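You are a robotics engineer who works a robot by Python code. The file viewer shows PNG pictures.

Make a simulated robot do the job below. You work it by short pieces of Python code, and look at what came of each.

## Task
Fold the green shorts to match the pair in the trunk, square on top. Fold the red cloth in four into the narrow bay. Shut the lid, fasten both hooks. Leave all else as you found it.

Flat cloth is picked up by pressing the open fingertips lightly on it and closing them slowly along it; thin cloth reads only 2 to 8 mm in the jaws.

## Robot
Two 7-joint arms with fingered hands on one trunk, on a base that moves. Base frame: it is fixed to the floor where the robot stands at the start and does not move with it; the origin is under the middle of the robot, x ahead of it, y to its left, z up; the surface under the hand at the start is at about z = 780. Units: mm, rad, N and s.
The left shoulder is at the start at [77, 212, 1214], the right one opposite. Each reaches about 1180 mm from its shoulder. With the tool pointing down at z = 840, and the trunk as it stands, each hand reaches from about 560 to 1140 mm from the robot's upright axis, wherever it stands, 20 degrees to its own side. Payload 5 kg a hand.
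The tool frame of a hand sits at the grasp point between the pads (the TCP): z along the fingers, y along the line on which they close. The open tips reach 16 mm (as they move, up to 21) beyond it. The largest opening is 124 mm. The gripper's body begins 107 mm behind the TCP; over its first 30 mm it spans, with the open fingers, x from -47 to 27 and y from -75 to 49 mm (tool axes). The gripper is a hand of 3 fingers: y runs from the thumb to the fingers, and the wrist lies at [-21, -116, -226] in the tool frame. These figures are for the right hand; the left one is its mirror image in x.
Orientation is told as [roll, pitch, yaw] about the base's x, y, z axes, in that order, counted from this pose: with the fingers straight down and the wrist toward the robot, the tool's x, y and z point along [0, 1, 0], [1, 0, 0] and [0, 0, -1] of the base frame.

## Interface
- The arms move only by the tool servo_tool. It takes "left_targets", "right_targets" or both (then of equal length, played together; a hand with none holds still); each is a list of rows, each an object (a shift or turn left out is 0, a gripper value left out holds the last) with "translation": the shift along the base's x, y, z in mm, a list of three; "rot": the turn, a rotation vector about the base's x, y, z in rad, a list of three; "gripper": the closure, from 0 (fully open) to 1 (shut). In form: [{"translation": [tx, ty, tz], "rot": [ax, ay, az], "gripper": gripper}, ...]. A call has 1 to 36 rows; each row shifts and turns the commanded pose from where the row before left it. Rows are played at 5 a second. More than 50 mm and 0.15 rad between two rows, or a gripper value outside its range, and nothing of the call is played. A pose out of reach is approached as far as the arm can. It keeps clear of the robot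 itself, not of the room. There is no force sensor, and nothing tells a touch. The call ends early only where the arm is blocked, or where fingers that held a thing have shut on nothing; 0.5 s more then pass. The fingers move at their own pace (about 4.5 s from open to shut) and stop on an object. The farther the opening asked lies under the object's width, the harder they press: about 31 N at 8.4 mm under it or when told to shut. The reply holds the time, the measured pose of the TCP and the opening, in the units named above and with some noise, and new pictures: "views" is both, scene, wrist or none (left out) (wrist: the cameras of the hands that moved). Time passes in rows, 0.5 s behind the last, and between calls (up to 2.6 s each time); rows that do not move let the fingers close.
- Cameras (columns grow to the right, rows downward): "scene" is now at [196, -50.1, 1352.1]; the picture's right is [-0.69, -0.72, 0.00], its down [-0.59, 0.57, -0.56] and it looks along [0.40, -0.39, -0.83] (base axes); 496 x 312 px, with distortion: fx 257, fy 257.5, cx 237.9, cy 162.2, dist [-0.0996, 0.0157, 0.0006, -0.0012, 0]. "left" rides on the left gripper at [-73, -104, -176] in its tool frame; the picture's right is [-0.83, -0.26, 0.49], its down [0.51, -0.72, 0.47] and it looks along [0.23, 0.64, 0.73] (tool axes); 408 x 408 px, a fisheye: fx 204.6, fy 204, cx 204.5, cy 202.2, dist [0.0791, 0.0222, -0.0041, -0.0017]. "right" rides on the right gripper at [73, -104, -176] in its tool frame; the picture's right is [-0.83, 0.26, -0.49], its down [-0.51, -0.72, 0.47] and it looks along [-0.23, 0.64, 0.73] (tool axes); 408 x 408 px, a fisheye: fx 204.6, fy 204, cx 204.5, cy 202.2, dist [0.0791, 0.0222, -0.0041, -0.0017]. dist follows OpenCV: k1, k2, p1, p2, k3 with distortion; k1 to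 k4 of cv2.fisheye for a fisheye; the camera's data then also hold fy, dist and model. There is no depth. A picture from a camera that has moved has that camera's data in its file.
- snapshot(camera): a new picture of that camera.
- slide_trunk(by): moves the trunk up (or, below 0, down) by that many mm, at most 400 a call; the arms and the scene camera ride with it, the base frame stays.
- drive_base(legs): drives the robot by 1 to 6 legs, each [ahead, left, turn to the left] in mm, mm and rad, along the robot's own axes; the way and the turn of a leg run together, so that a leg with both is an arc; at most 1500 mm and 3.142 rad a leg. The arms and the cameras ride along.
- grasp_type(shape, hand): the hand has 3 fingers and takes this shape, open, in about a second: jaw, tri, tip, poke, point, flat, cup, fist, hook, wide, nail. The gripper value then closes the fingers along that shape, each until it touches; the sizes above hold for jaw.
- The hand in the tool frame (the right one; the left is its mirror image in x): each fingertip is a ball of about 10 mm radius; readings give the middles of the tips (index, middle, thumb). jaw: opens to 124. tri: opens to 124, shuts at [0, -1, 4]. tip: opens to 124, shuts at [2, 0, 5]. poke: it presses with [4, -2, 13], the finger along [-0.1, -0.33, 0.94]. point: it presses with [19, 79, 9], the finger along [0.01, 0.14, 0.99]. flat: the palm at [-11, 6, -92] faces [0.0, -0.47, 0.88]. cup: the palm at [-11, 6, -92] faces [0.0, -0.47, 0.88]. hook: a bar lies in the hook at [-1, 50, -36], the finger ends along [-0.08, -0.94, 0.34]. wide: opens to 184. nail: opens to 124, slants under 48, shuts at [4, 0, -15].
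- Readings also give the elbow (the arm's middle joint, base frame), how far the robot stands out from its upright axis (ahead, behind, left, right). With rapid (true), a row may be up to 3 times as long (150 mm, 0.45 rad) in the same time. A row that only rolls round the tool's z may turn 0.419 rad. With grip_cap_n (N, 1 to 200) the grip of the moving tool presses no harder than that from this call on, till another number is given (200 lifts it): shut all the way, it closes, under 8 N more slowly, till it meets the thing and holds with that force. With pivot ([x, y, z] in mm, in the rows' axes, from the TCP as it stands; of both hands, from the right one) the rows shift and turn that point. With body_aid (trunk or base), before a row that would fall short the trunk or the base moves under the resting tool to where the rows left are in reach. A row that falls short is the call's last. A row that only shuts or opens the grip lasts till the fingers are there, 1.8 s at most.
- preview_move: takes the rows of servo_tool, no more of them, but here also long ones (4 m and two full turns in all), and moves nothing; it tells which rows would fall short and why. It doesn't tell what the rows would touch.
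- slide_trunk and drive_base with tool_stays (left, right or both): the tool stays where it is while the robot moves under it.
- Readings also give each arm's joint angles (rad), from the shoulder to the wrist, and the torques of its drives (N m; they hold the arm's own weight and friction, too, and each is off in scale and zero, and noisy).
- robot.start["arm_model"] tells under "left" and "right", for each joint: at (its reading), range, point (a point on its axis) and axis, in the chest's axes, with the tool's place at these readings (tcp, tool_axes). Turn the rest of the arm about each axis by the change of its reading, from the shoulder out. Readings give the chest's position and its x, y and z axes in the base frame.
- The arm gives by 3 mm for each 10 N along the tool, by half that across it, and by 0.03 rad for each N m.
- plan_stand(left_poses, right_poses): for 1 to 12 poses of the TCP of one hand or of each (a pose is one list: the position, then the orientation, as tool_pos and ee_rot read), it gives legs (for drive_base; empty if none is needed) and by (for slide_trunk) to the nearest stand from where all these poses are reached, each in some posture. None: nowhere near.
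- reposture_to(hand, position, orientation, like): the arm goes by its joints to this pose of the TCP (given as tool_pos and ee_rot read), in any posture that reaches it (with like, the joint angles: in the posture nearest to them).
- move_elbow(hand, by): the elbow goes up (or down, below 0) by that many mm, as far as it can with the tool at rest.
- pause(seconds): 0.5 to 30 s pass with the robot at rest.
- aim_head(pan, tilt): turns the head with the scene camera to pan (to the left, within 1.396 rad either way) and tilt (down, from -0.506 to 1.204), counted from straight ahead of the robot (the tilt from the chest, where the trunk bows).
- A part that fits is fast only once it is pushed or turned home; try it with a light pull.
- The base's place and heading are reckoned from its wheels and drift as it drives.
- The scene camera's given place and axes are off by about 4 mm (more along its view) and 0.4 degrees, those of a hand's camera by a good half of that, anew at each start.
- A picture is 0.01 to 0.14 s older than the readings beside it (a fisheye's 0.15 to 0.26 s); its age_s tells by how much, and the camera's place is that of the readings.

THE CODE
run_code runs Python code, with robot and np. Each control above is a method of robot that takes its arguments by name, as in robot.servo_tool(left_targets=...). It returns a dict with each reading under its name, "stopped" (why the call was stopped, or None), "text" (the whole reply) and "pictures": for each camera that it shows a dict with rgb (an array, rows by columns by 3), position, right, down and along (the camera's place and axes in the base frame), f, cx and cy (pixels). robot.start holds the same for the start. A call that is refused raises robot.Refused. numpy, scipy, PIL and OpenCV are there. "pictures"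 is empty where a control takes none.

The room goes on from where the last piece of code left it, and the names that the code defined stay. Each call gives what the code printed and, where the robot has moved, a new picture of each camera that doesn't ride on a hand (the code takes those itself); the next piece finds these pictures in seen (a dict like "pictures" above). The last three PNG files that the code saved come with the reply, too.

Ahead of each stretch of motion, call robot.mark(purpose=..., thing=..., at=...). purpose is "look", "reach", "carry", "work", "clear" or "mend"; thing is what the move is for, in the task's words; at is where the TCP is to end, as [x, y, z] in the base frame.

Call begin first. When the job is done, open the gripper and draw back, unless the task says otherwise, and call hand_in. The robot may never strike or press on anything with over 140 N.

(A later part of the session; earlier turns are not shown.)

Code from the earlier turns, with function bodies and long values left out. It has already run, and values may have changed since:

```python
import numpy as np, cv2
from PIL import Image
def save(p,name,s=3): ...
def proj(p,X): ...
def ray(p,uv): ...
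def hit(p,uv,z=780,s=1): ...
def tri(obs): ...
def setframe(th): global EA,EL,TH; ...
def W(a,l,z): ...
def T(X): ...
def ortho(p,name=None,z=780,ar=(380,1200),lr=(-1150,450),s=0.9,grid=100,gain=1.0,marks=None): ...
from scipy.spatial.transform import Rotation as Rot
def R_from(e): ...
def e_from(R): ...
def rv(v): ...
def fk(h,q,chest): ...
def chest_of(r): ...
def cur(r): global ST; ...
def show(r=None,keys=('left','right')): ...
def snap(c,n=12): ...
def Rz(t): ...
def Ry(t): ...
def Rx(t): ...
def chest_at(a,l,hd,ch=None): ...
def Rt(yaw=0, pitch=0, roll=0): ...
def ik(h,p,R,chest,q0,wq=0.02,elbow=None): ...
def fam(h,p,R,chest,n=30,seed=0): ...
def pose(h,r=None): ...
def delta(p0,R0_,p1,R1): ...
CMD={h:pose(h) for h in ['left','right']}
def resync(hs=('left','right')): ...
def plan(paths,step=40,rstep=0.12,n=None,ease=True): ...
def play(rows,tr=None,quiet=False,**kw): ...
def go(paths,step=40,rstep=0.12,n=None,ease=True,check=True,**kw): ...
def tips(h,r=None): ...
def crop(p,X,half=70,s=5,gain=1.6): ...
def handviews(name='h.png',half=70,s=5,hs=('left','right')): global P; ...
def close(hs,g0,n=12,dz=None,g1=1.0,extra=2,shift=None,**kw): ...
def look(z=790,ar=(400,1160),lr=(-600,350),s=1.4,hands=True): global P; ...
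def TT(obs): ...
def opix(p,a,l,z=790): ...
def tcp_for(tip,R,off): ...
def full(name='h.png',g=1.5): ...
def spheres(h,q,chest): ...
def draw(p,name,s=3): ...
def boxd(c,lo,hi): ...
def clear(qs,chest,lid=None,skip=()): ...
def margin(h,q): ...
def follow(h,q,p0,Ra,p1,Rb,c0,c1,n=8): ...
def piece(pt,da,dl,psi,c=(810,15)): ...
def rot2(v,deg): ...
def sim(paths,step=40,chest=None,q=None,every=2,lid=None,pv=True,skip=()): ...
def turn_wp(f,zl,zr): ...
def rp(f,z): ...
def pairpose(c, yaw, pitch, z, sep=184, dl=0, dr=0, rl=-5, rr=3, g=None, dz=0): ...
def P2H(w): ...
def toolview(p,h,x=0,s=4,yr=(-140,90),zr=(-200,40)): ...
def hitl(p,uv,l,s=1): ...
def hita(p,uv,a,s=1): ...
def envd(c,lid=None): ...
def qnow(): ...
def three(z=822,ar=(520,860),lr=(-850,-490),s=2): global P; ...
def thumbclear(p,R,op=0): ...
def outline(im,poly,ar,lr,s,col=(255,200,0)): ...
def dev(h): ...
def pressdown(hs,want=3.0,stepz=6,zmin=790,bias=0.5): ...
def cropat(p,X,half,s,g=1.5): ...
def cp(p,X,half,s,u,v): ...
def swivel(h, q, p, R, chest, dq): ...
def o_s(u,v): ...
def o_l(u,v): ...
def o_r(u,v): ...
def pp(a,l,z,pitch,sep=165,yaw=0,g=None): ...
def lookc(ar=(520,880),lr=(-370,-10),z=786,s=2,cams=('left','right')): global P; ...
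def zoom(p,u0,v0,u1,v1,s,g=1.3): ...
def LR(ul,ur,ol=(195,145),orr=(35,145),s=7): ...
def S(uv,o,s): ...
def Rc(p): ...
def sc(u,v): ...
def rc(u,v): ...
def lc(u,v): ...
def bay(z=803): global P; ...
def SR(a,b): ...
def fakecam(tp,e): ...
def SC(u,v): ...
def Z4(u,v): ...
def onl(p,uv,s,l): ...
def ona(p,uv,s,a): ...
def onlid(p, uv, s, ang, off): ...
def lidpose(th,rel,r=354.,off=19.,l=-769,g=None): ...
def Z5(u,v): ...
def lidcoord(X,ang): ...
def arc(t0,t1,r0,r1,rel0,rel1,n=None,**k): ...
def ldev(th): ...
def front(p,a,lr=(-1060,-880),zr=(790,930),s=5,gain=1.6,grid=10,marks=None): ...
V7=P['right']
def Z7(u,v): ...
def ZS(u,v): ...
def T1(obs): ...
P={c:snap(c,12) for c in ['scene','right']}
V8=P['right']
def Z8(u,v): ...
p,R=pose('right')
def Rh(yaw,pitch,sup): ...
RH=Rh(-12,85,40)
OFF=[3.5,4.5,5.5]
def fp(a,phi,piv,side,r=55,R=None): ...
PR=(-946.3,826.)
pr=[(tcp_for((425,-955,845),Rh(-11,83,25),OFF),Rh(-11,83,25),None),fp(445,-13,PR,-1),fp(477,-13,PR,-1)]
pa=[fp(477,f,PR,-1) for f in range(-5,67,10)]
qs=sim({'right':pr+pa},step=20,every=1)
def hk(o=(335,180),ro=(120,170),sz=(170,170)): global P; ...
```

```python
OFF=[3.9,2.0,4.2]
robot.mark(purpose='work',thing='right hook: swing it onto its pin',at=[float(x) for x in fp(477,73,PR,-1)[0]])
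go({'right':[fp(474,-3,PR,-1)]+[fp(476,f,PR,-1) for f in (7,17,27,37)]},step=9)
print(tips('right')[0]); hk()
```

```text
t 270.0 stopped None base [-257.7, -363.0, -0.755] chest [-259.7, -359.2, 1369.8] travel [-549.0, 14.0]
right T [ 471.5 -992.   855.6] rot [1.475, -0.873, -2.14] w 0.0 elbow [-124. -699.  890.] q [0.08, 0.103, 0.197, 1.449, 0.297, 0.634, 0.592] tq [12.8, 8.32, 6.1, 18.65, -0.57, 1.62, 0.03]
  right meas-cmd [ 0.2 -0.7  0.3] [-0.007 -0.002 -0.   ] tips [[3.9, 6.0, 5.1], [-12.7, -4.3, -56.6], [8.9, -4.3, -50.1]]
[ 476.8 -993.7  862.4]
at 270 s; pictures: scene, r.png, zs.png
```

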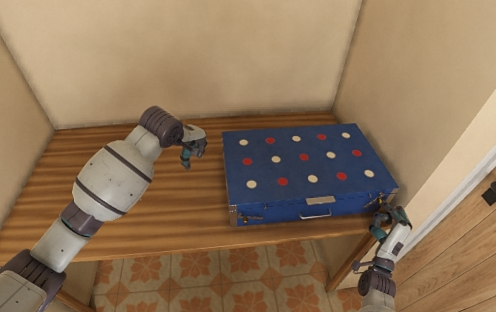

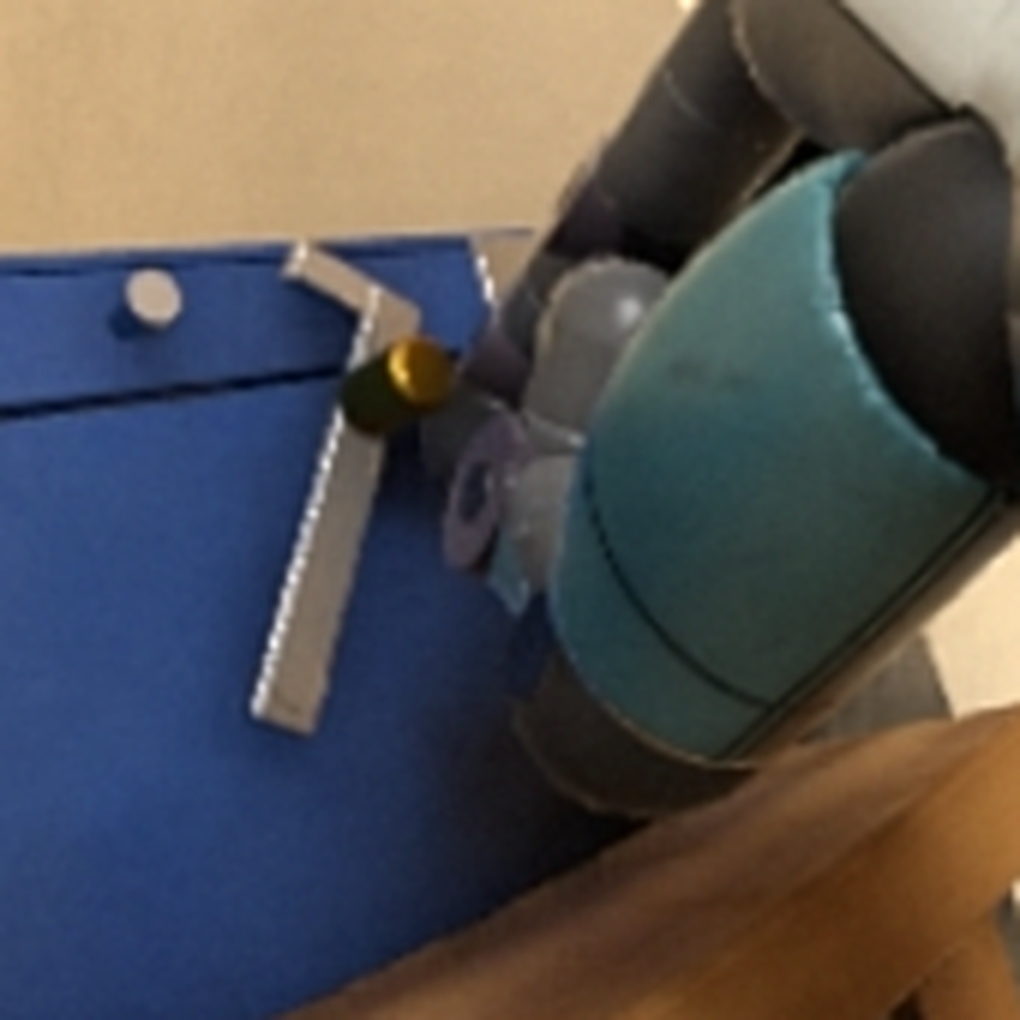

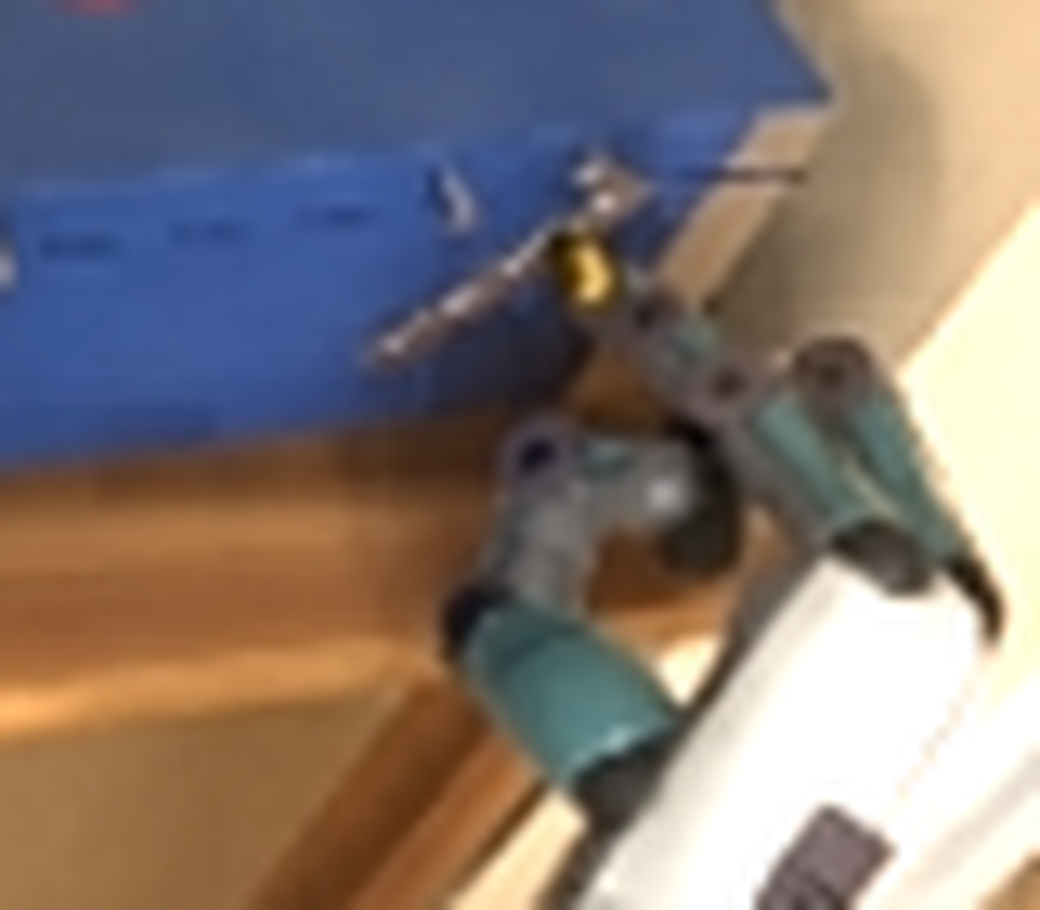

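```python
go({'right':[fp(476,f,PR,-1,r=54) for f in (47,57,65,71)]},step=7)
print(tips('right')[0]); hk()
Image.fromarray(front(P['right'],486,lr=(-1020,-890),zr=(810,920),s=7)).save('f1.png')
```

```text
t 271.7 stopped None base [-257.7, -363.1, -0.755] chest [-259.7, -360.3, 1369.6] travel [-549.0, 14.0]
right T [ 470.8 -965.9  872.7] rot [1.473, -0.871, -2.138] w 0.0 elbow [-131. -672.  888.] q [0.054, 0.052, 0.206, 1.532, 0.269, 0.586, 0.571] tq [12.15, 4.82, 2.81, 19.09, -0.96, 2.15, 0.26]
  right meas-cmd [-0.5 -1.1 -0.6] [-0.004 -0.002  0.   ] tips [[4.9, 1.6, 3.6], [-12.7, -4.3, -56.6], [8.9, -4.3, -50.1]]
[ 475.  -963.8  876.8]
at 272 s; pictures: scene, r.png, zs.png, f1.png
```

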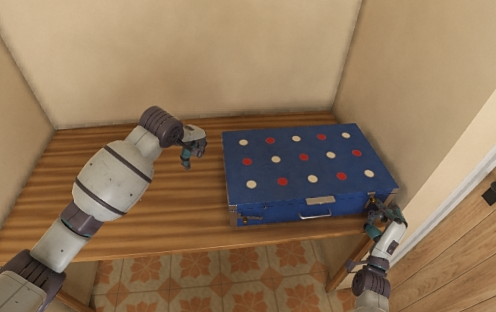

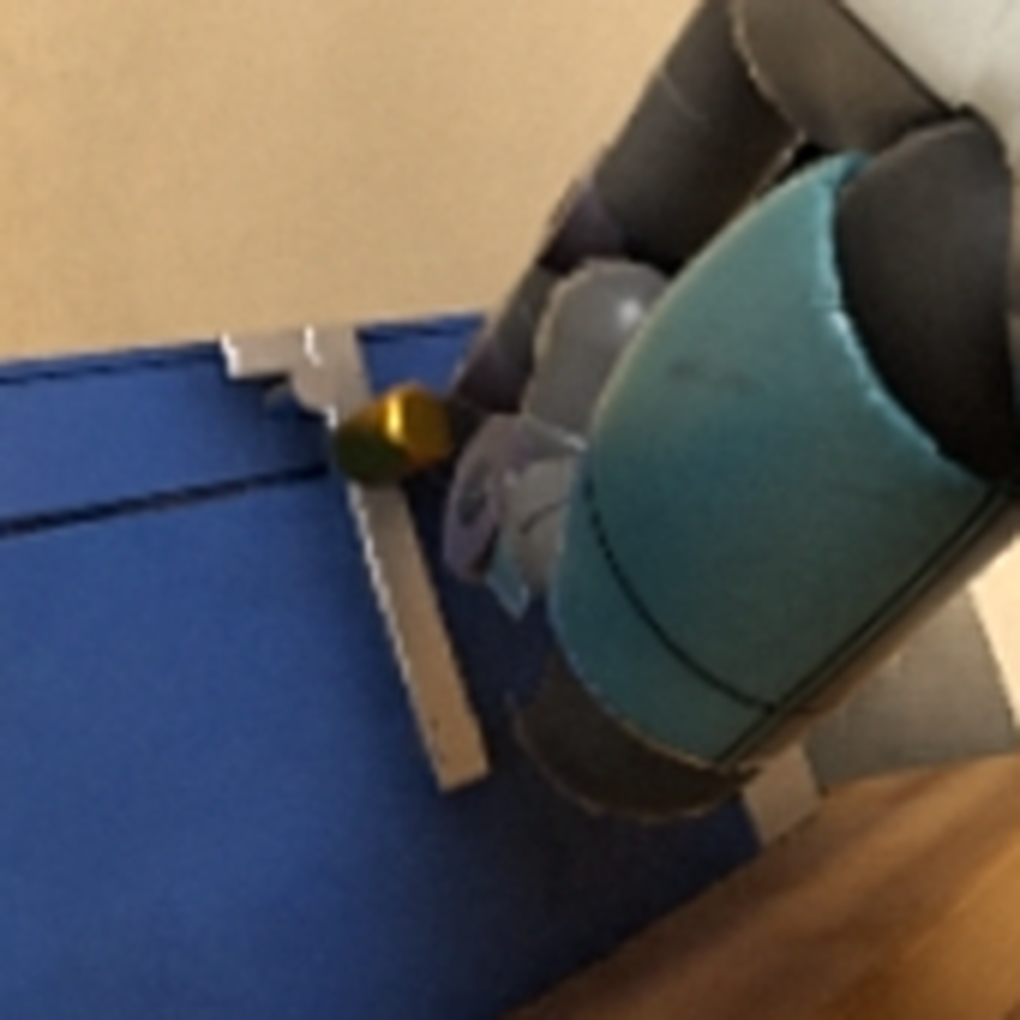

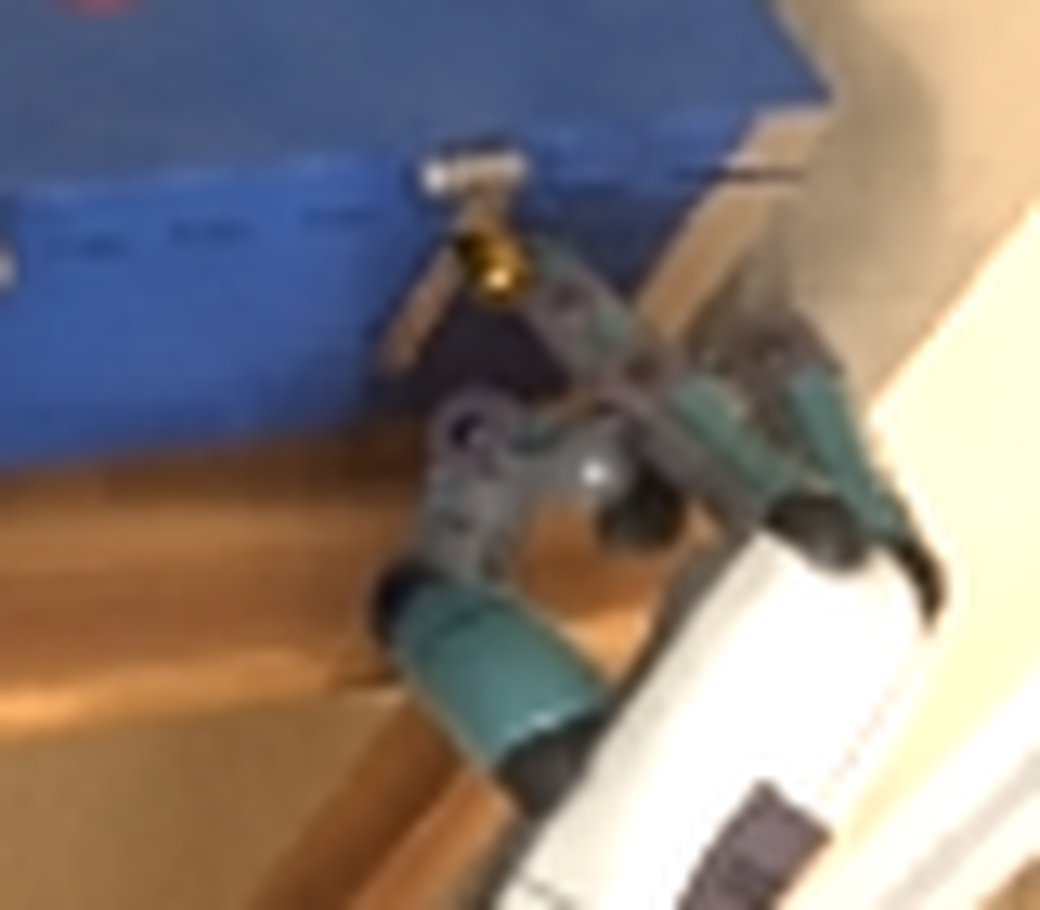

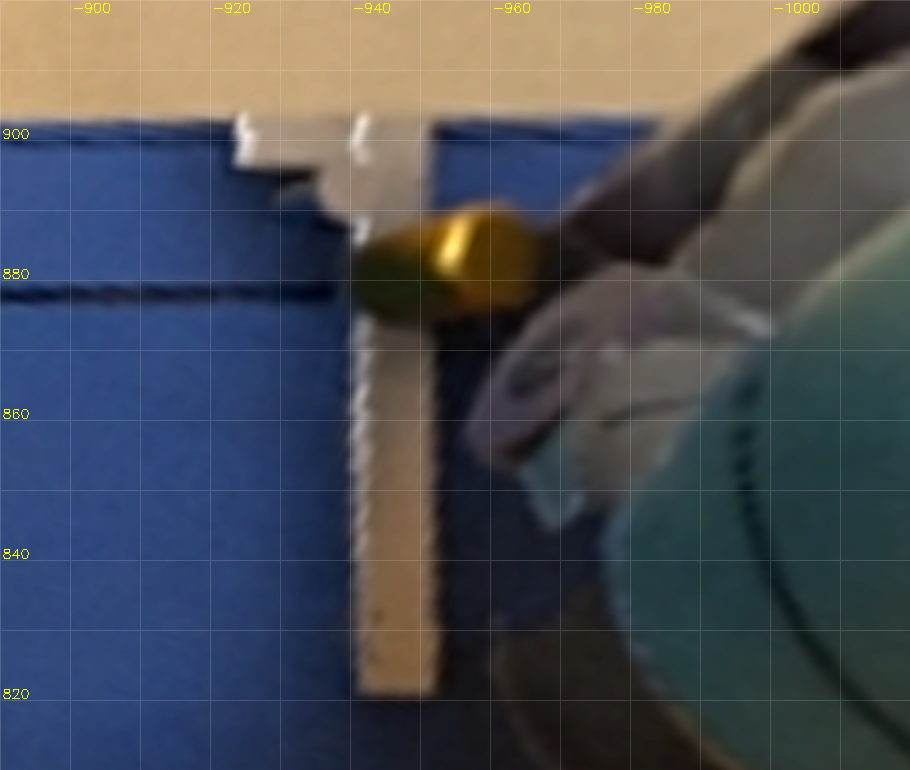

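```python
d=W(0,3.5,0.8)
play({'right':[{'translation':[float(x) for x in d]}]})
hk()
Image.fromarray(front(P['right'],486,lr=(-1020,-890),zr=(810,920),s=7)).save('f1.png')
```

```text
t 272.4 stopped None base [-257.8, -363.1, -0.755] chest [-260.1, -360.8, 1369.4] travel [-549.0, 14.0]
right T [ 470.6 -964.8  872.6] rot [1.471, -0.869, -2.138] w 0.0 elbow [-132. -670.  888.] q [0.052, 0.049, 0.204, 1.536, 0.269, 0.585, 0.567] tq [12.98, 2.95, 0.45, 19.74, -1.53, 2.67, 0.44]
  right meas-cmd [-0.7 -3.4 -1.5] [-0.002 -0.002 -0.002] tips [[3.6, 3.4, 3.7], [-12.7, -4.3, -56.6], [8.9, -4.3, -50.1]]
at 272 s; pictures: scene, r.png, zs.png, f1.png
```

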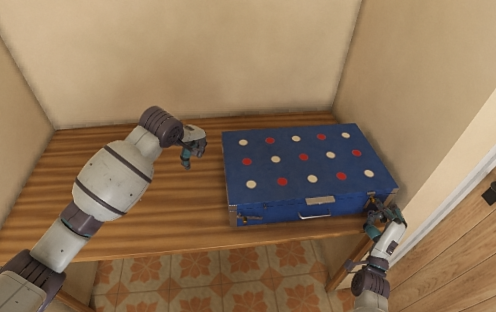

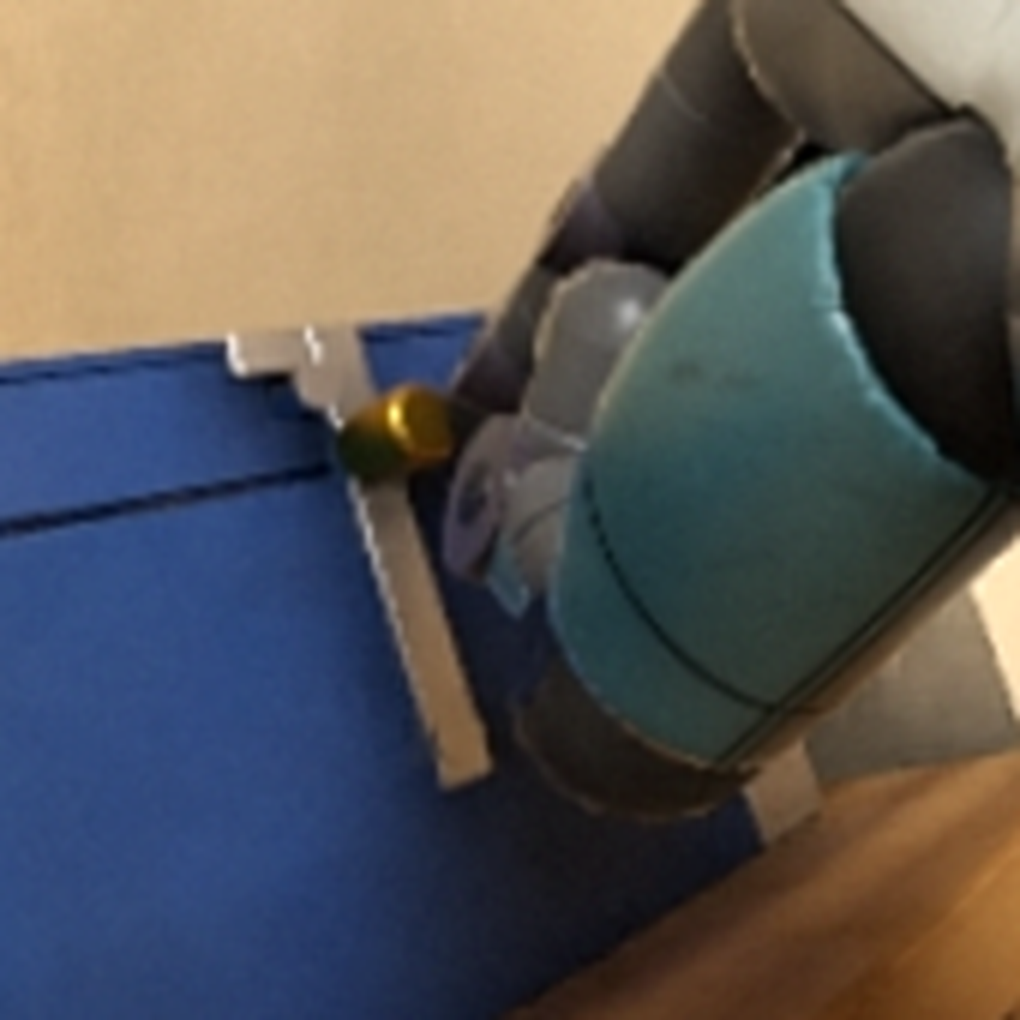

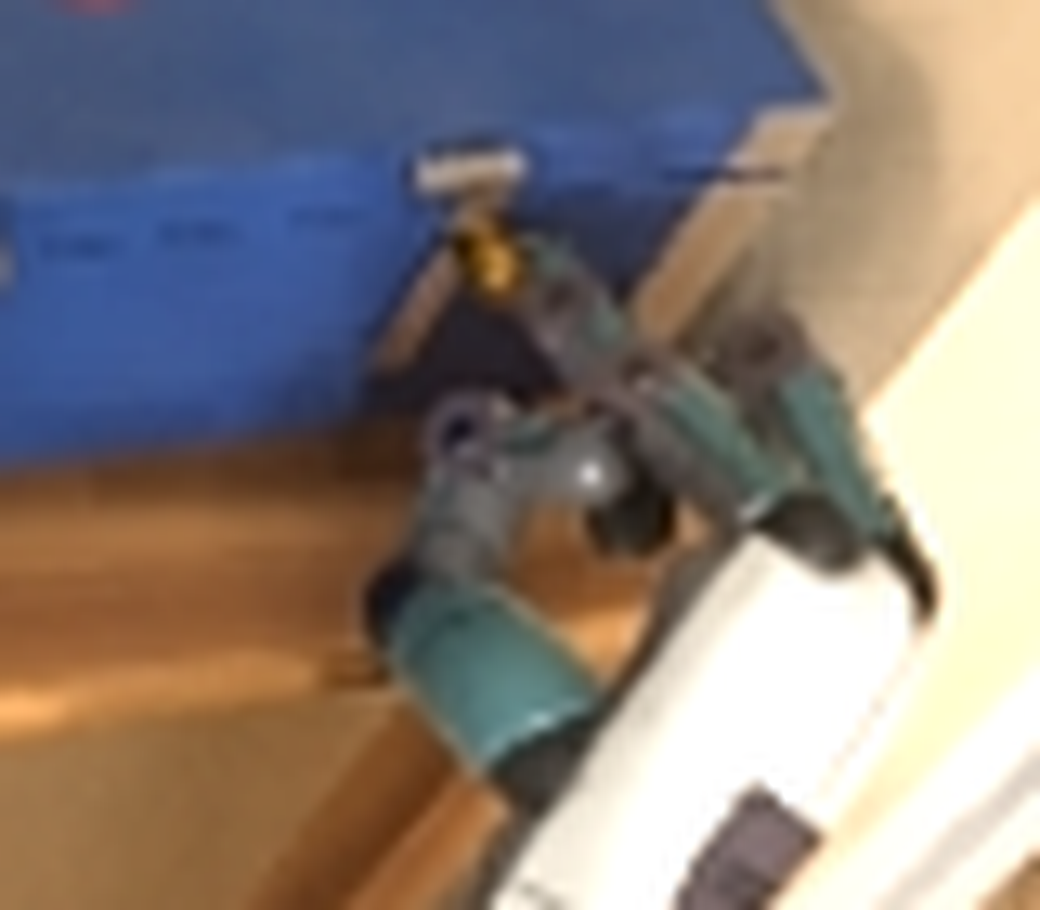

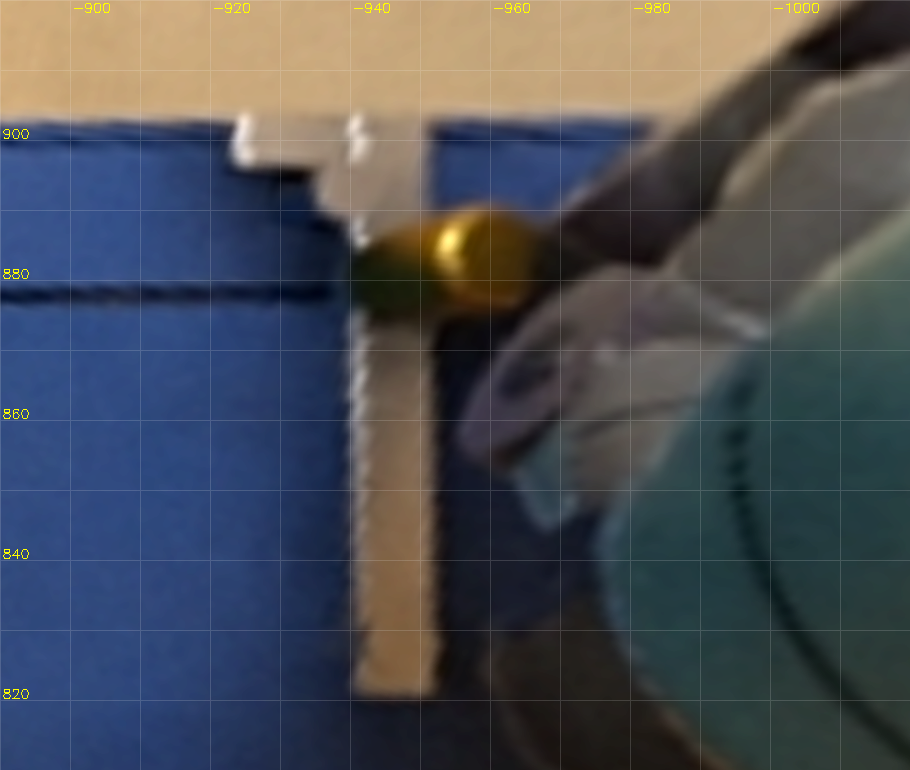

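```python
RL=Rh(6,85,15)
def tp(x,R): return (tcp_for(x,R,OFF),R,None)
pr=[tp((474,-970,877),RH),tp((448,-968,878),RH),tp((428,-900,880),Rh(-9,85,35)),tp((425,-700,872),Rh(0,85,22)),tp((432,-590,850),Rh(5,85,16)),tp((440,-548,828),RL)]
qs=sim({'right':pr+[tp((450,-540,814),RL),tp((478,-540,814),RL)]},step=40,every=2); print(qs['right'].round(2))
robot.mark(purpose='clear',thing='right hook',at=[float(x) for x in pr[1][0]])
go({'right':pr[:2]},step=14,quiet=True)
V9=snap('right',8); Image.fromarray(front(V9,486,lr=(-1020,-890),zr=(810,920),s=7)).save('f1.png')
robot.mark(purpose='reach',thing='left hook',at=[float(x) for x in tp((478,-540,814),RL)[0]])
go({'right':pr[2:]},step=40)
hk(o=(215,185),ro=(100,130),sz=(170,190)); V10=P['right']; save(V10,'r.png',3)
```

```text
1  r [ 437 -955  875] e0 m(0.45, 2) el[-165 -665  891] [(82, 'hd-lid'), (81, 'hd-table'), (399, 'ua-ua')]
3  r [ 420 -881  876] e0 m(0.43, 2) el[-200 -642  897] [(82, 'hd-lid'), (97, 'hd-table'), (397, 'ua-ua')]
5  r [ 416 -808  875] e0 m(0.41, 2) el[-218 -624  902] [(82, 'hd-lid'), (100, 'hd-table'), (395, 'ua-ua')]
7  r [ 419 -734  871] e0 m(0.39, 2) el[-226 -608  905] [(82, 'hd-lid'), (96, 'hd-table'), (378, 'hd-hd')]
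9  r [ 422 -661  864] e0 m(0.37, 2) el[-228 -593  907] [(82, 'hd-lid'), (91, 'hd-table'), (325, 'hd-hd')]
11  r [ 428 -590  846] e0 m(0.34, 2) el[-219 -580  907] [(82, 'hd-lid'), (79, 'hd-table'), (284, 'hd-hd')]
13  r [ 454 -542  811] e0 m(0.31, 2) el[-182 -571  900] [(82, 'hd-lid'), (50, 'hd-table'), (268, 'hd-hd')]
14  r [ 474 -544  811] e0 m(0.3, 2) el[-163 -570  897] [(82, 'hd-lid'), (30, 'hd-table'), (259, 'hd-hd')]
['every row is in reach', 'right fingertips at the last pose, as now bent (base frame): [[168.0, -701.0, 815.0], [106.0, -693.0, 809.0], [120.0, -675.0, 814.0]]']
[-0.07 -0.11 -0.24  1.44 -0.11  0.89  0.24]
t 276.4 stopped None base [-257.7, -363.0, -0.755] chest [-260.1, -358.7, 1370.4] travel [-549.0, 14.0]
right T [ 436.1 -551.5  826.5] rot [1.269, -1.297, -1.64] w 0.0 elbow [-203. -629.  899.] q [-0.113, 0.045, -0.379, 1.541, 0.138, 0.876, 0.075] tq [1.68, -4.53, 3.03, 15.7, -0.19, 1.47, 0.19]
  right meas-cmd [0.1 0.2 1.1] [-0.002 -0.003  0.001] tips [[5.0, 1.3, 4.2], [-12.7, -4.3, -56.6], [8.9, -4.3, -50.1]]
at 276 s; pictures: scene, f1.png, zs.png, r.png
```

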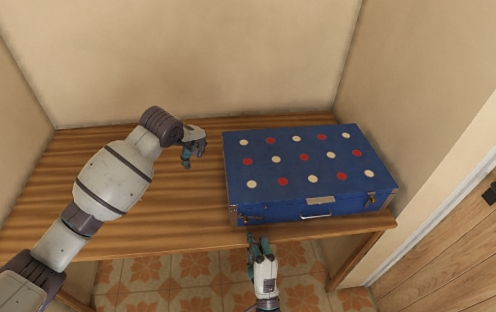

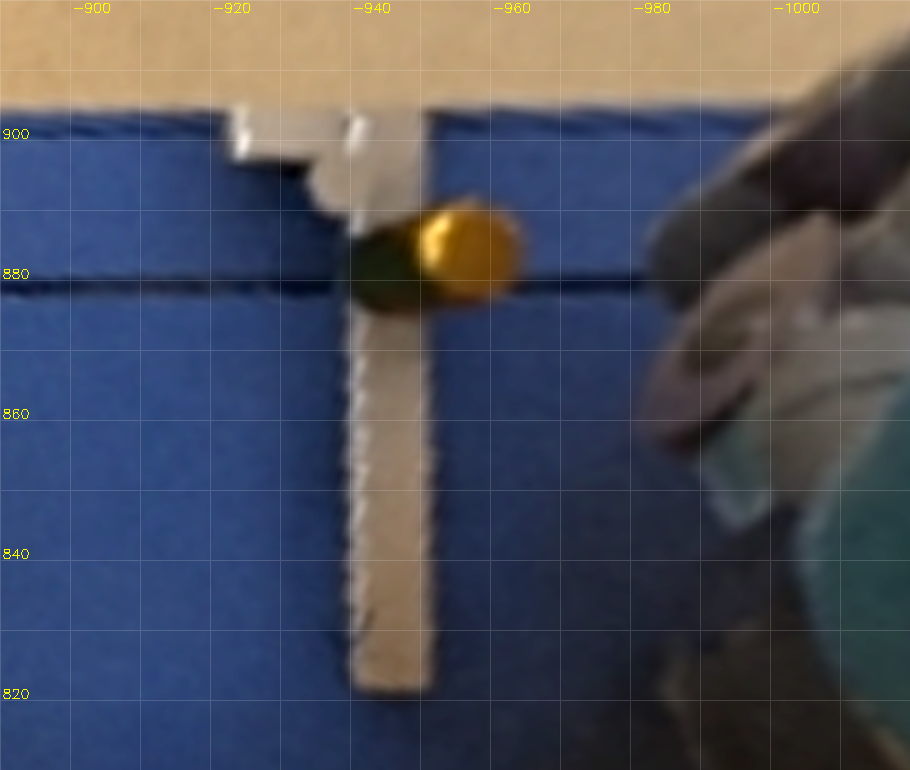

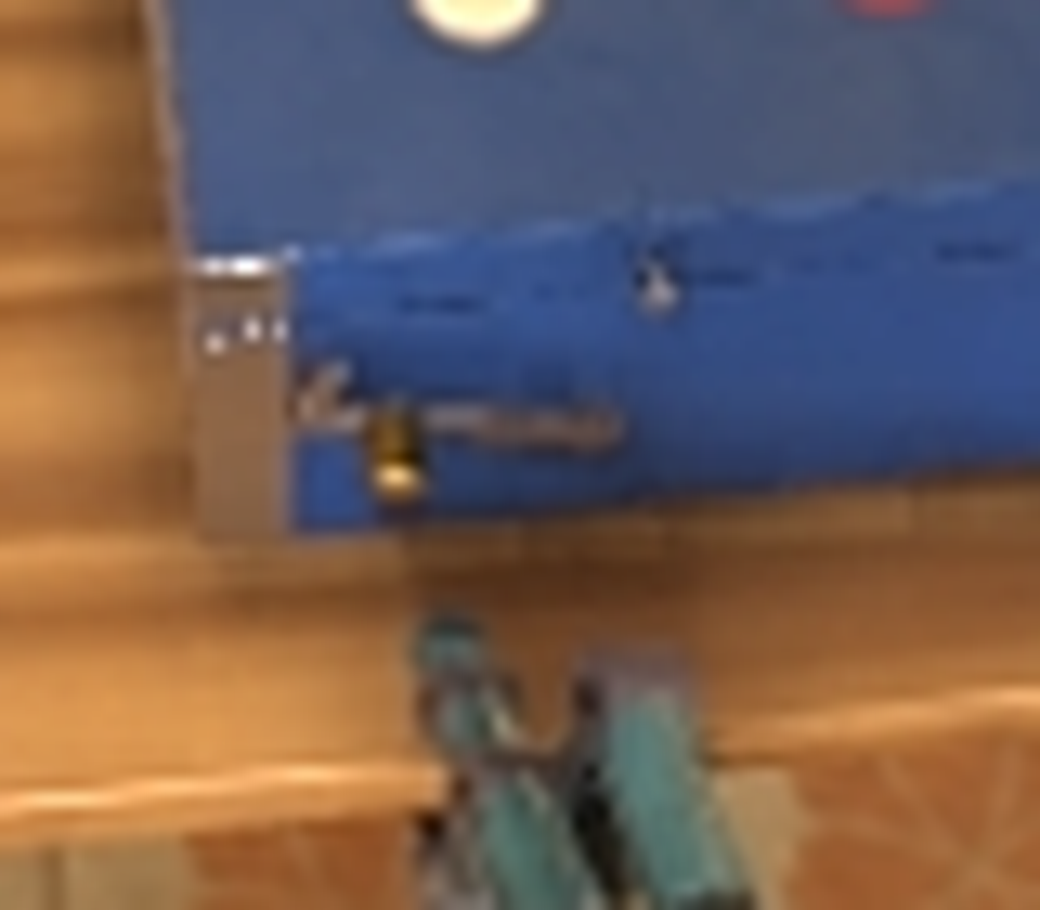

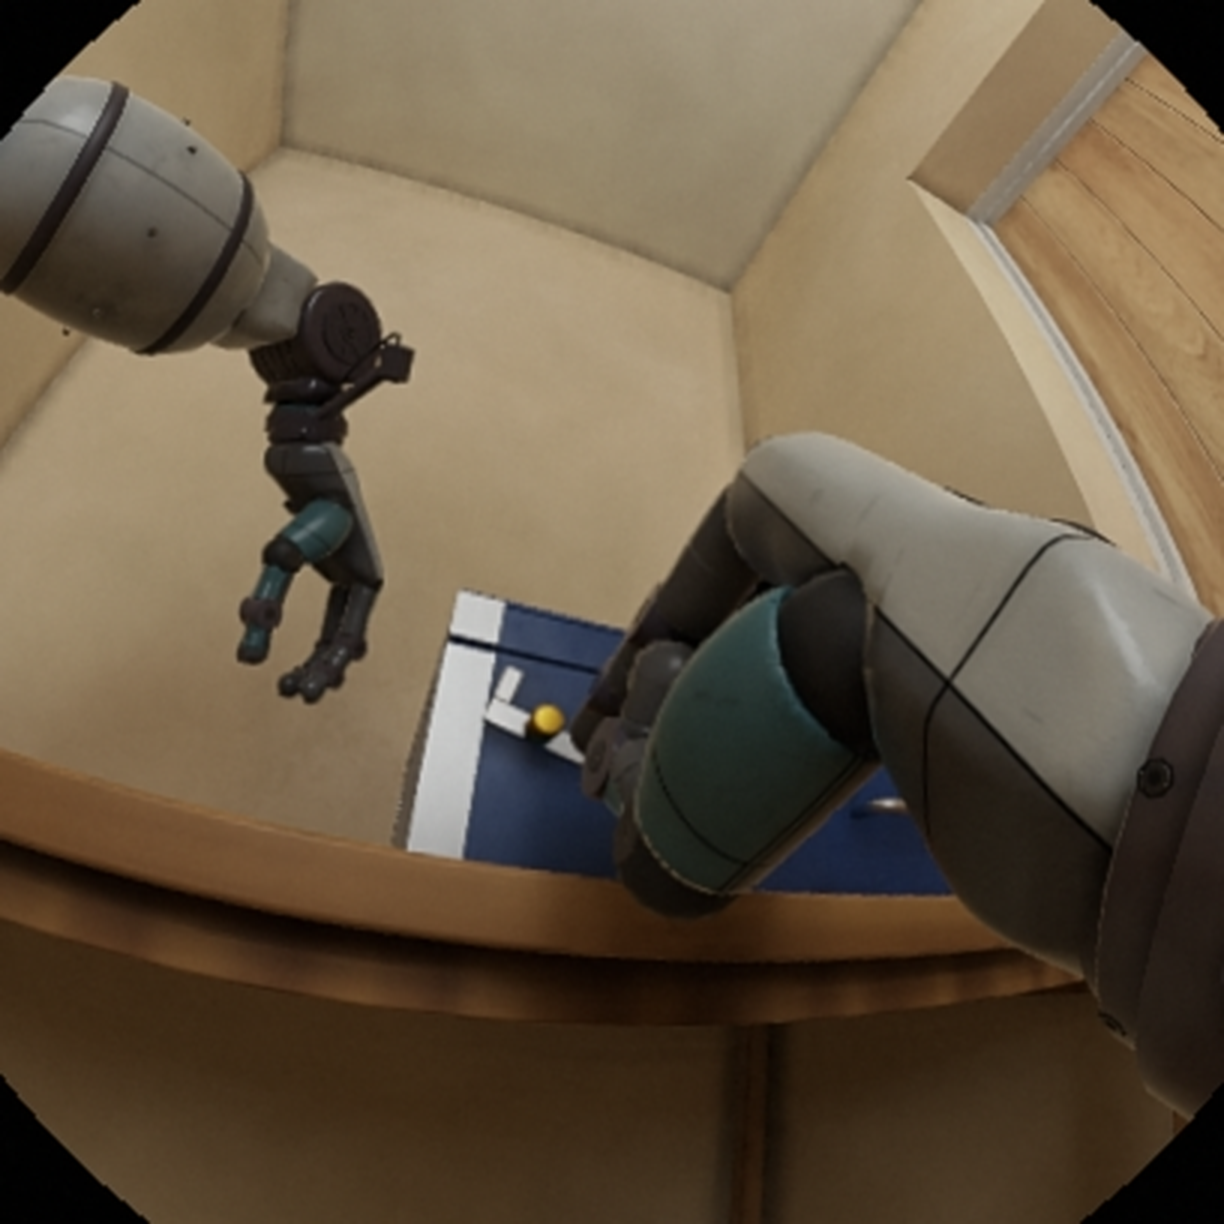

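```python
SC10=P['scene']
print('knob tip',T1([(V10,(548,719),3),(SC10,S((398,485),(215,185),13),13)]))
print('bracket top',T1([(V10,(506,602),3),(V7,(30,400),3)]),T1([(V10,(506,602),3),(SC10,S((285,262),(215,185),13),13)]))
for a in (468,472,476): print(a,'tip',ona(V10,(548,719),3,a),'base',ona(V10,(540,728),3,a+20),'seam',ona(V10,(497,650),3,a+29),'pivot V7',ona(V7,(30,668),3,a+20))
p,R=pose('right'); X=p+R@np.array([5,1.3,4.2]); print(T(X),(proj(SC10,X)-[215,185]+.5)*13, 'seen at (452,650)', T(hit(SC10,S((452,650),(215,185),13),X[2],13)))
for z in (841,): print('knob from scene',T(hit(SC10,S((398,485),(215,185),13),z,13)))
print('edge', T(hit(SC10,S((400,775),(215,185),13),782,13)))
Image.fromarray(front(V10,491,lr=(-620,-480),zr=(800,920),s=6)).save('f1.png')
```

```text
knob tip (array([ 478.9, -535. ,  841.9]), [2.4, 2.4])
bracket top (array([ 502.2, -514.6,  903.3]), [0.5, 0.5]) (array([ 502.8, -511.7,  904.1]), [3.0, 3.0])
468 tip [ 468.  -534.7  838.1] base [ 488.  -536.7  840.4] seam [ 497.  -513.9  875.6] pivot V7 [ 488.  -596.   825.9]
472 tip [ 472.  -535.7  839.5] base [ 492.  -537.6  841.7] seam [ 501.  -514.4  877.4] pivot V7 [ 492.  -593.9  825.9]
476 tip [ 476.  -536.7  840.9] base [ 496.  -538.6  843.1] seam [ 505.  -515.   879.2] pivot V7 [ 496.  -591.9  825.9]
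[ 439.854 -546.517  828.705] [478.98 656.91] seen at (452,650) [ 442.251 -540.587  828.705]
knob from scene [ 480.144 -532.792  841.   ]
edge [ 435.327 -528.456  782.   ]
at 276 s; pictures: f1.png
```

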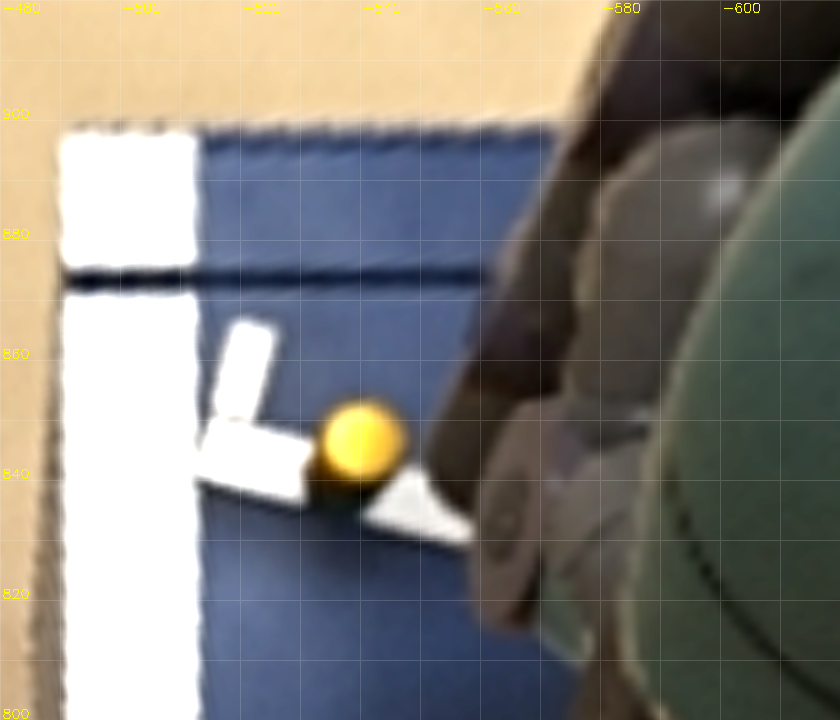

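```python
PL=(-590.5,826.)
pr=[tp((455,-539,816),RL),tp((484,-537,815),RL)]
go({'right':pr},step=13); print(tips('right')[0])
assert np.linalg.norm(dev('right'))<3.5
robot.mark(purpose='work',thing='left hook: swing it onto its pin',at=[float(x) for x in fp(485,72,PL,1,R=RL)[0]])
go({'right':[fp(485,f,PL,1,R=RL) for f in (-2,8,18,28,37)]},step=9)
print(tips('right')[0]); hk(o=(215,185),ro=(120,170))
```

```text
t 277.9 stopped None base [-257.8, -362.9, -0.755] chest [-260.9, -357.6, 1369.7] travel [-549.0, 14.0]
right T [ 475.6 -539.4  814. ] rot [1.232, -1.29, -1.601] w 0.0 elbow [-160. -634.  891.] q [-0.021, 0.037, -0.426, 1.449, 0.202, 0.874, 0.026] tq [9.38, -5.59, 6.51, 13.36, 0.24, -0.68, -0.46]
  right meas-cmd [-4.4  1.4  1.6] [0.005 0.006 0.004] tips [[4.5, 1.0, 3.2], [-12.7, -4.3, -56.6], [8.7, -3.4, -50.2]]
[ 478.4 -534.9  815.8]
Traceback (most recent call last):
  File "code138", line 4, in <module>
    assert np.linalg.norm(dev('right'))<3.5
           ^^^^^^^^^^^^^^^^^^^^^^^^^^^^^^^^
AssertionError
at 278 s; pictures: scene
```

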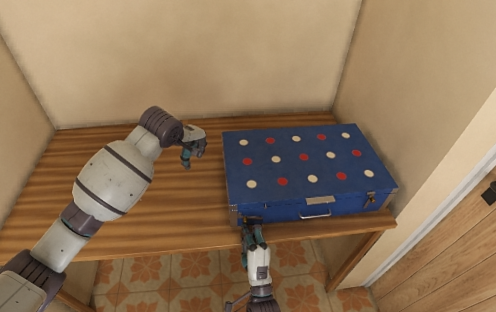

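```python
hk(o=(215,195),ro=(120,170))
```

```text
at 278 s; pictures: r.png, zs.png
```

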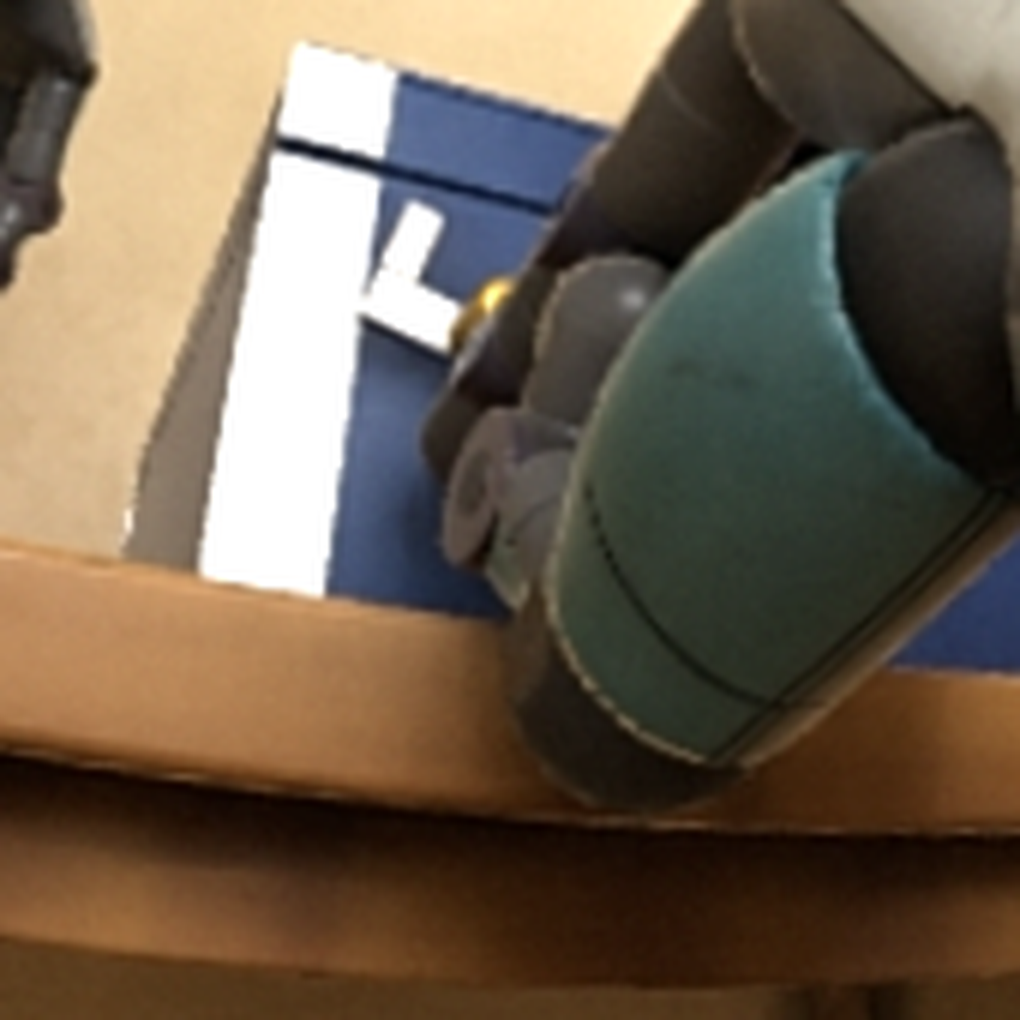

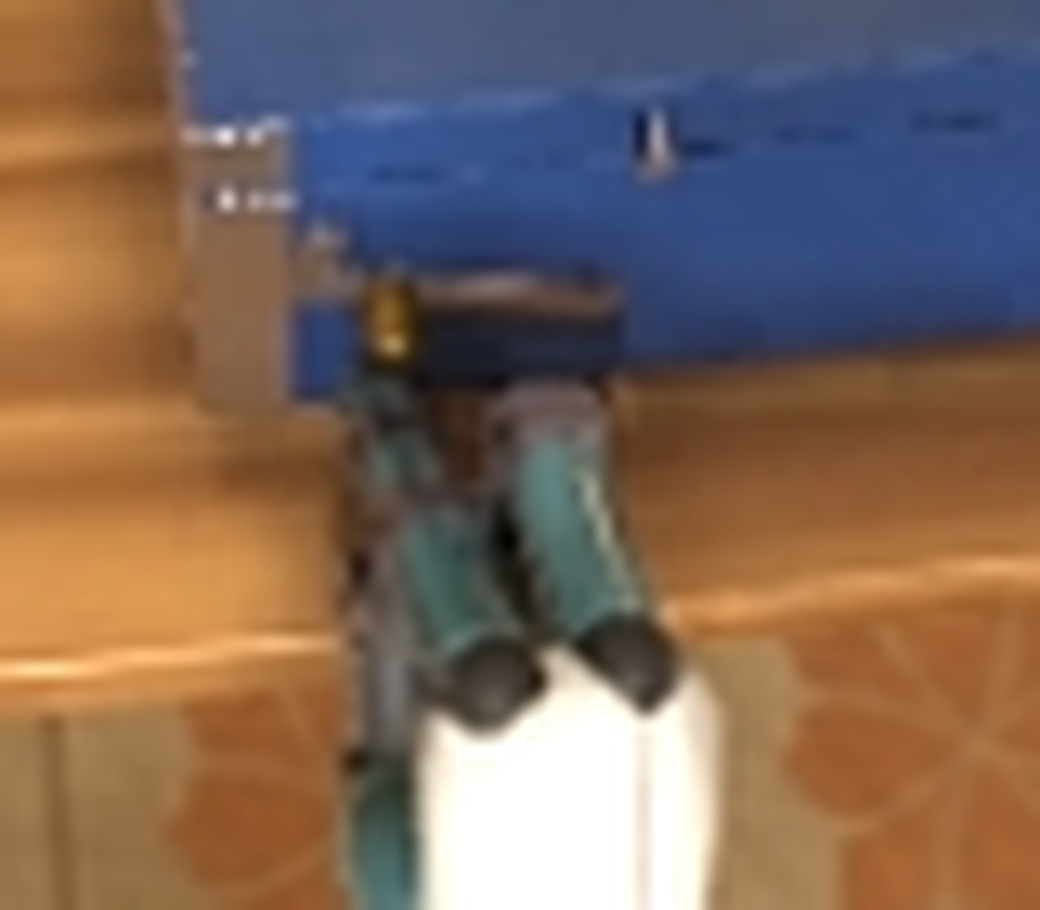

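```python
robot.mark(purpose='work',thing='left hook: swing it onto its pin',at=[float(x) for x in fp(485,72,PL,1,R=RL)[0]])
go({'right':[fp(a,f,PL,1,R=RL) for a,f in ((479,-7),(481,2),(484,12),(485,22),(485,35))]},step=8)
print(tips('right')[0]); hk(o=(215,185),ro=(120,170))
```

```text
t 279.8 stopped None base [-257.7, -363.0, -0.755] chest [-259.5, -358.8, 1369.5] travel [-549.0, 14.0]
right T [ 480.9 -547.9  855.7] rot [1.265, -1.297, -1.634] w 0.0 elbow [-170. -637.  892.] q [-0.038, 0.047, -0.414, 1.562, 0.208, 0.796, 0.017] tq [7.91, -6.06, 5.61, 17.38, -0.05, 1.81, 0.17]
  right meas-cmd [-0.1  1.4  0.7] [-0.002 -0.002  0.003] tips [[4.5, 1.0, 3.2], [-12.7, -4.3, -56.6], [7.7, -4.0, -49.9]]
[ 483.7 -543.4  857.6]
at 280 s; pictures: scene, r.png, zs.png
```

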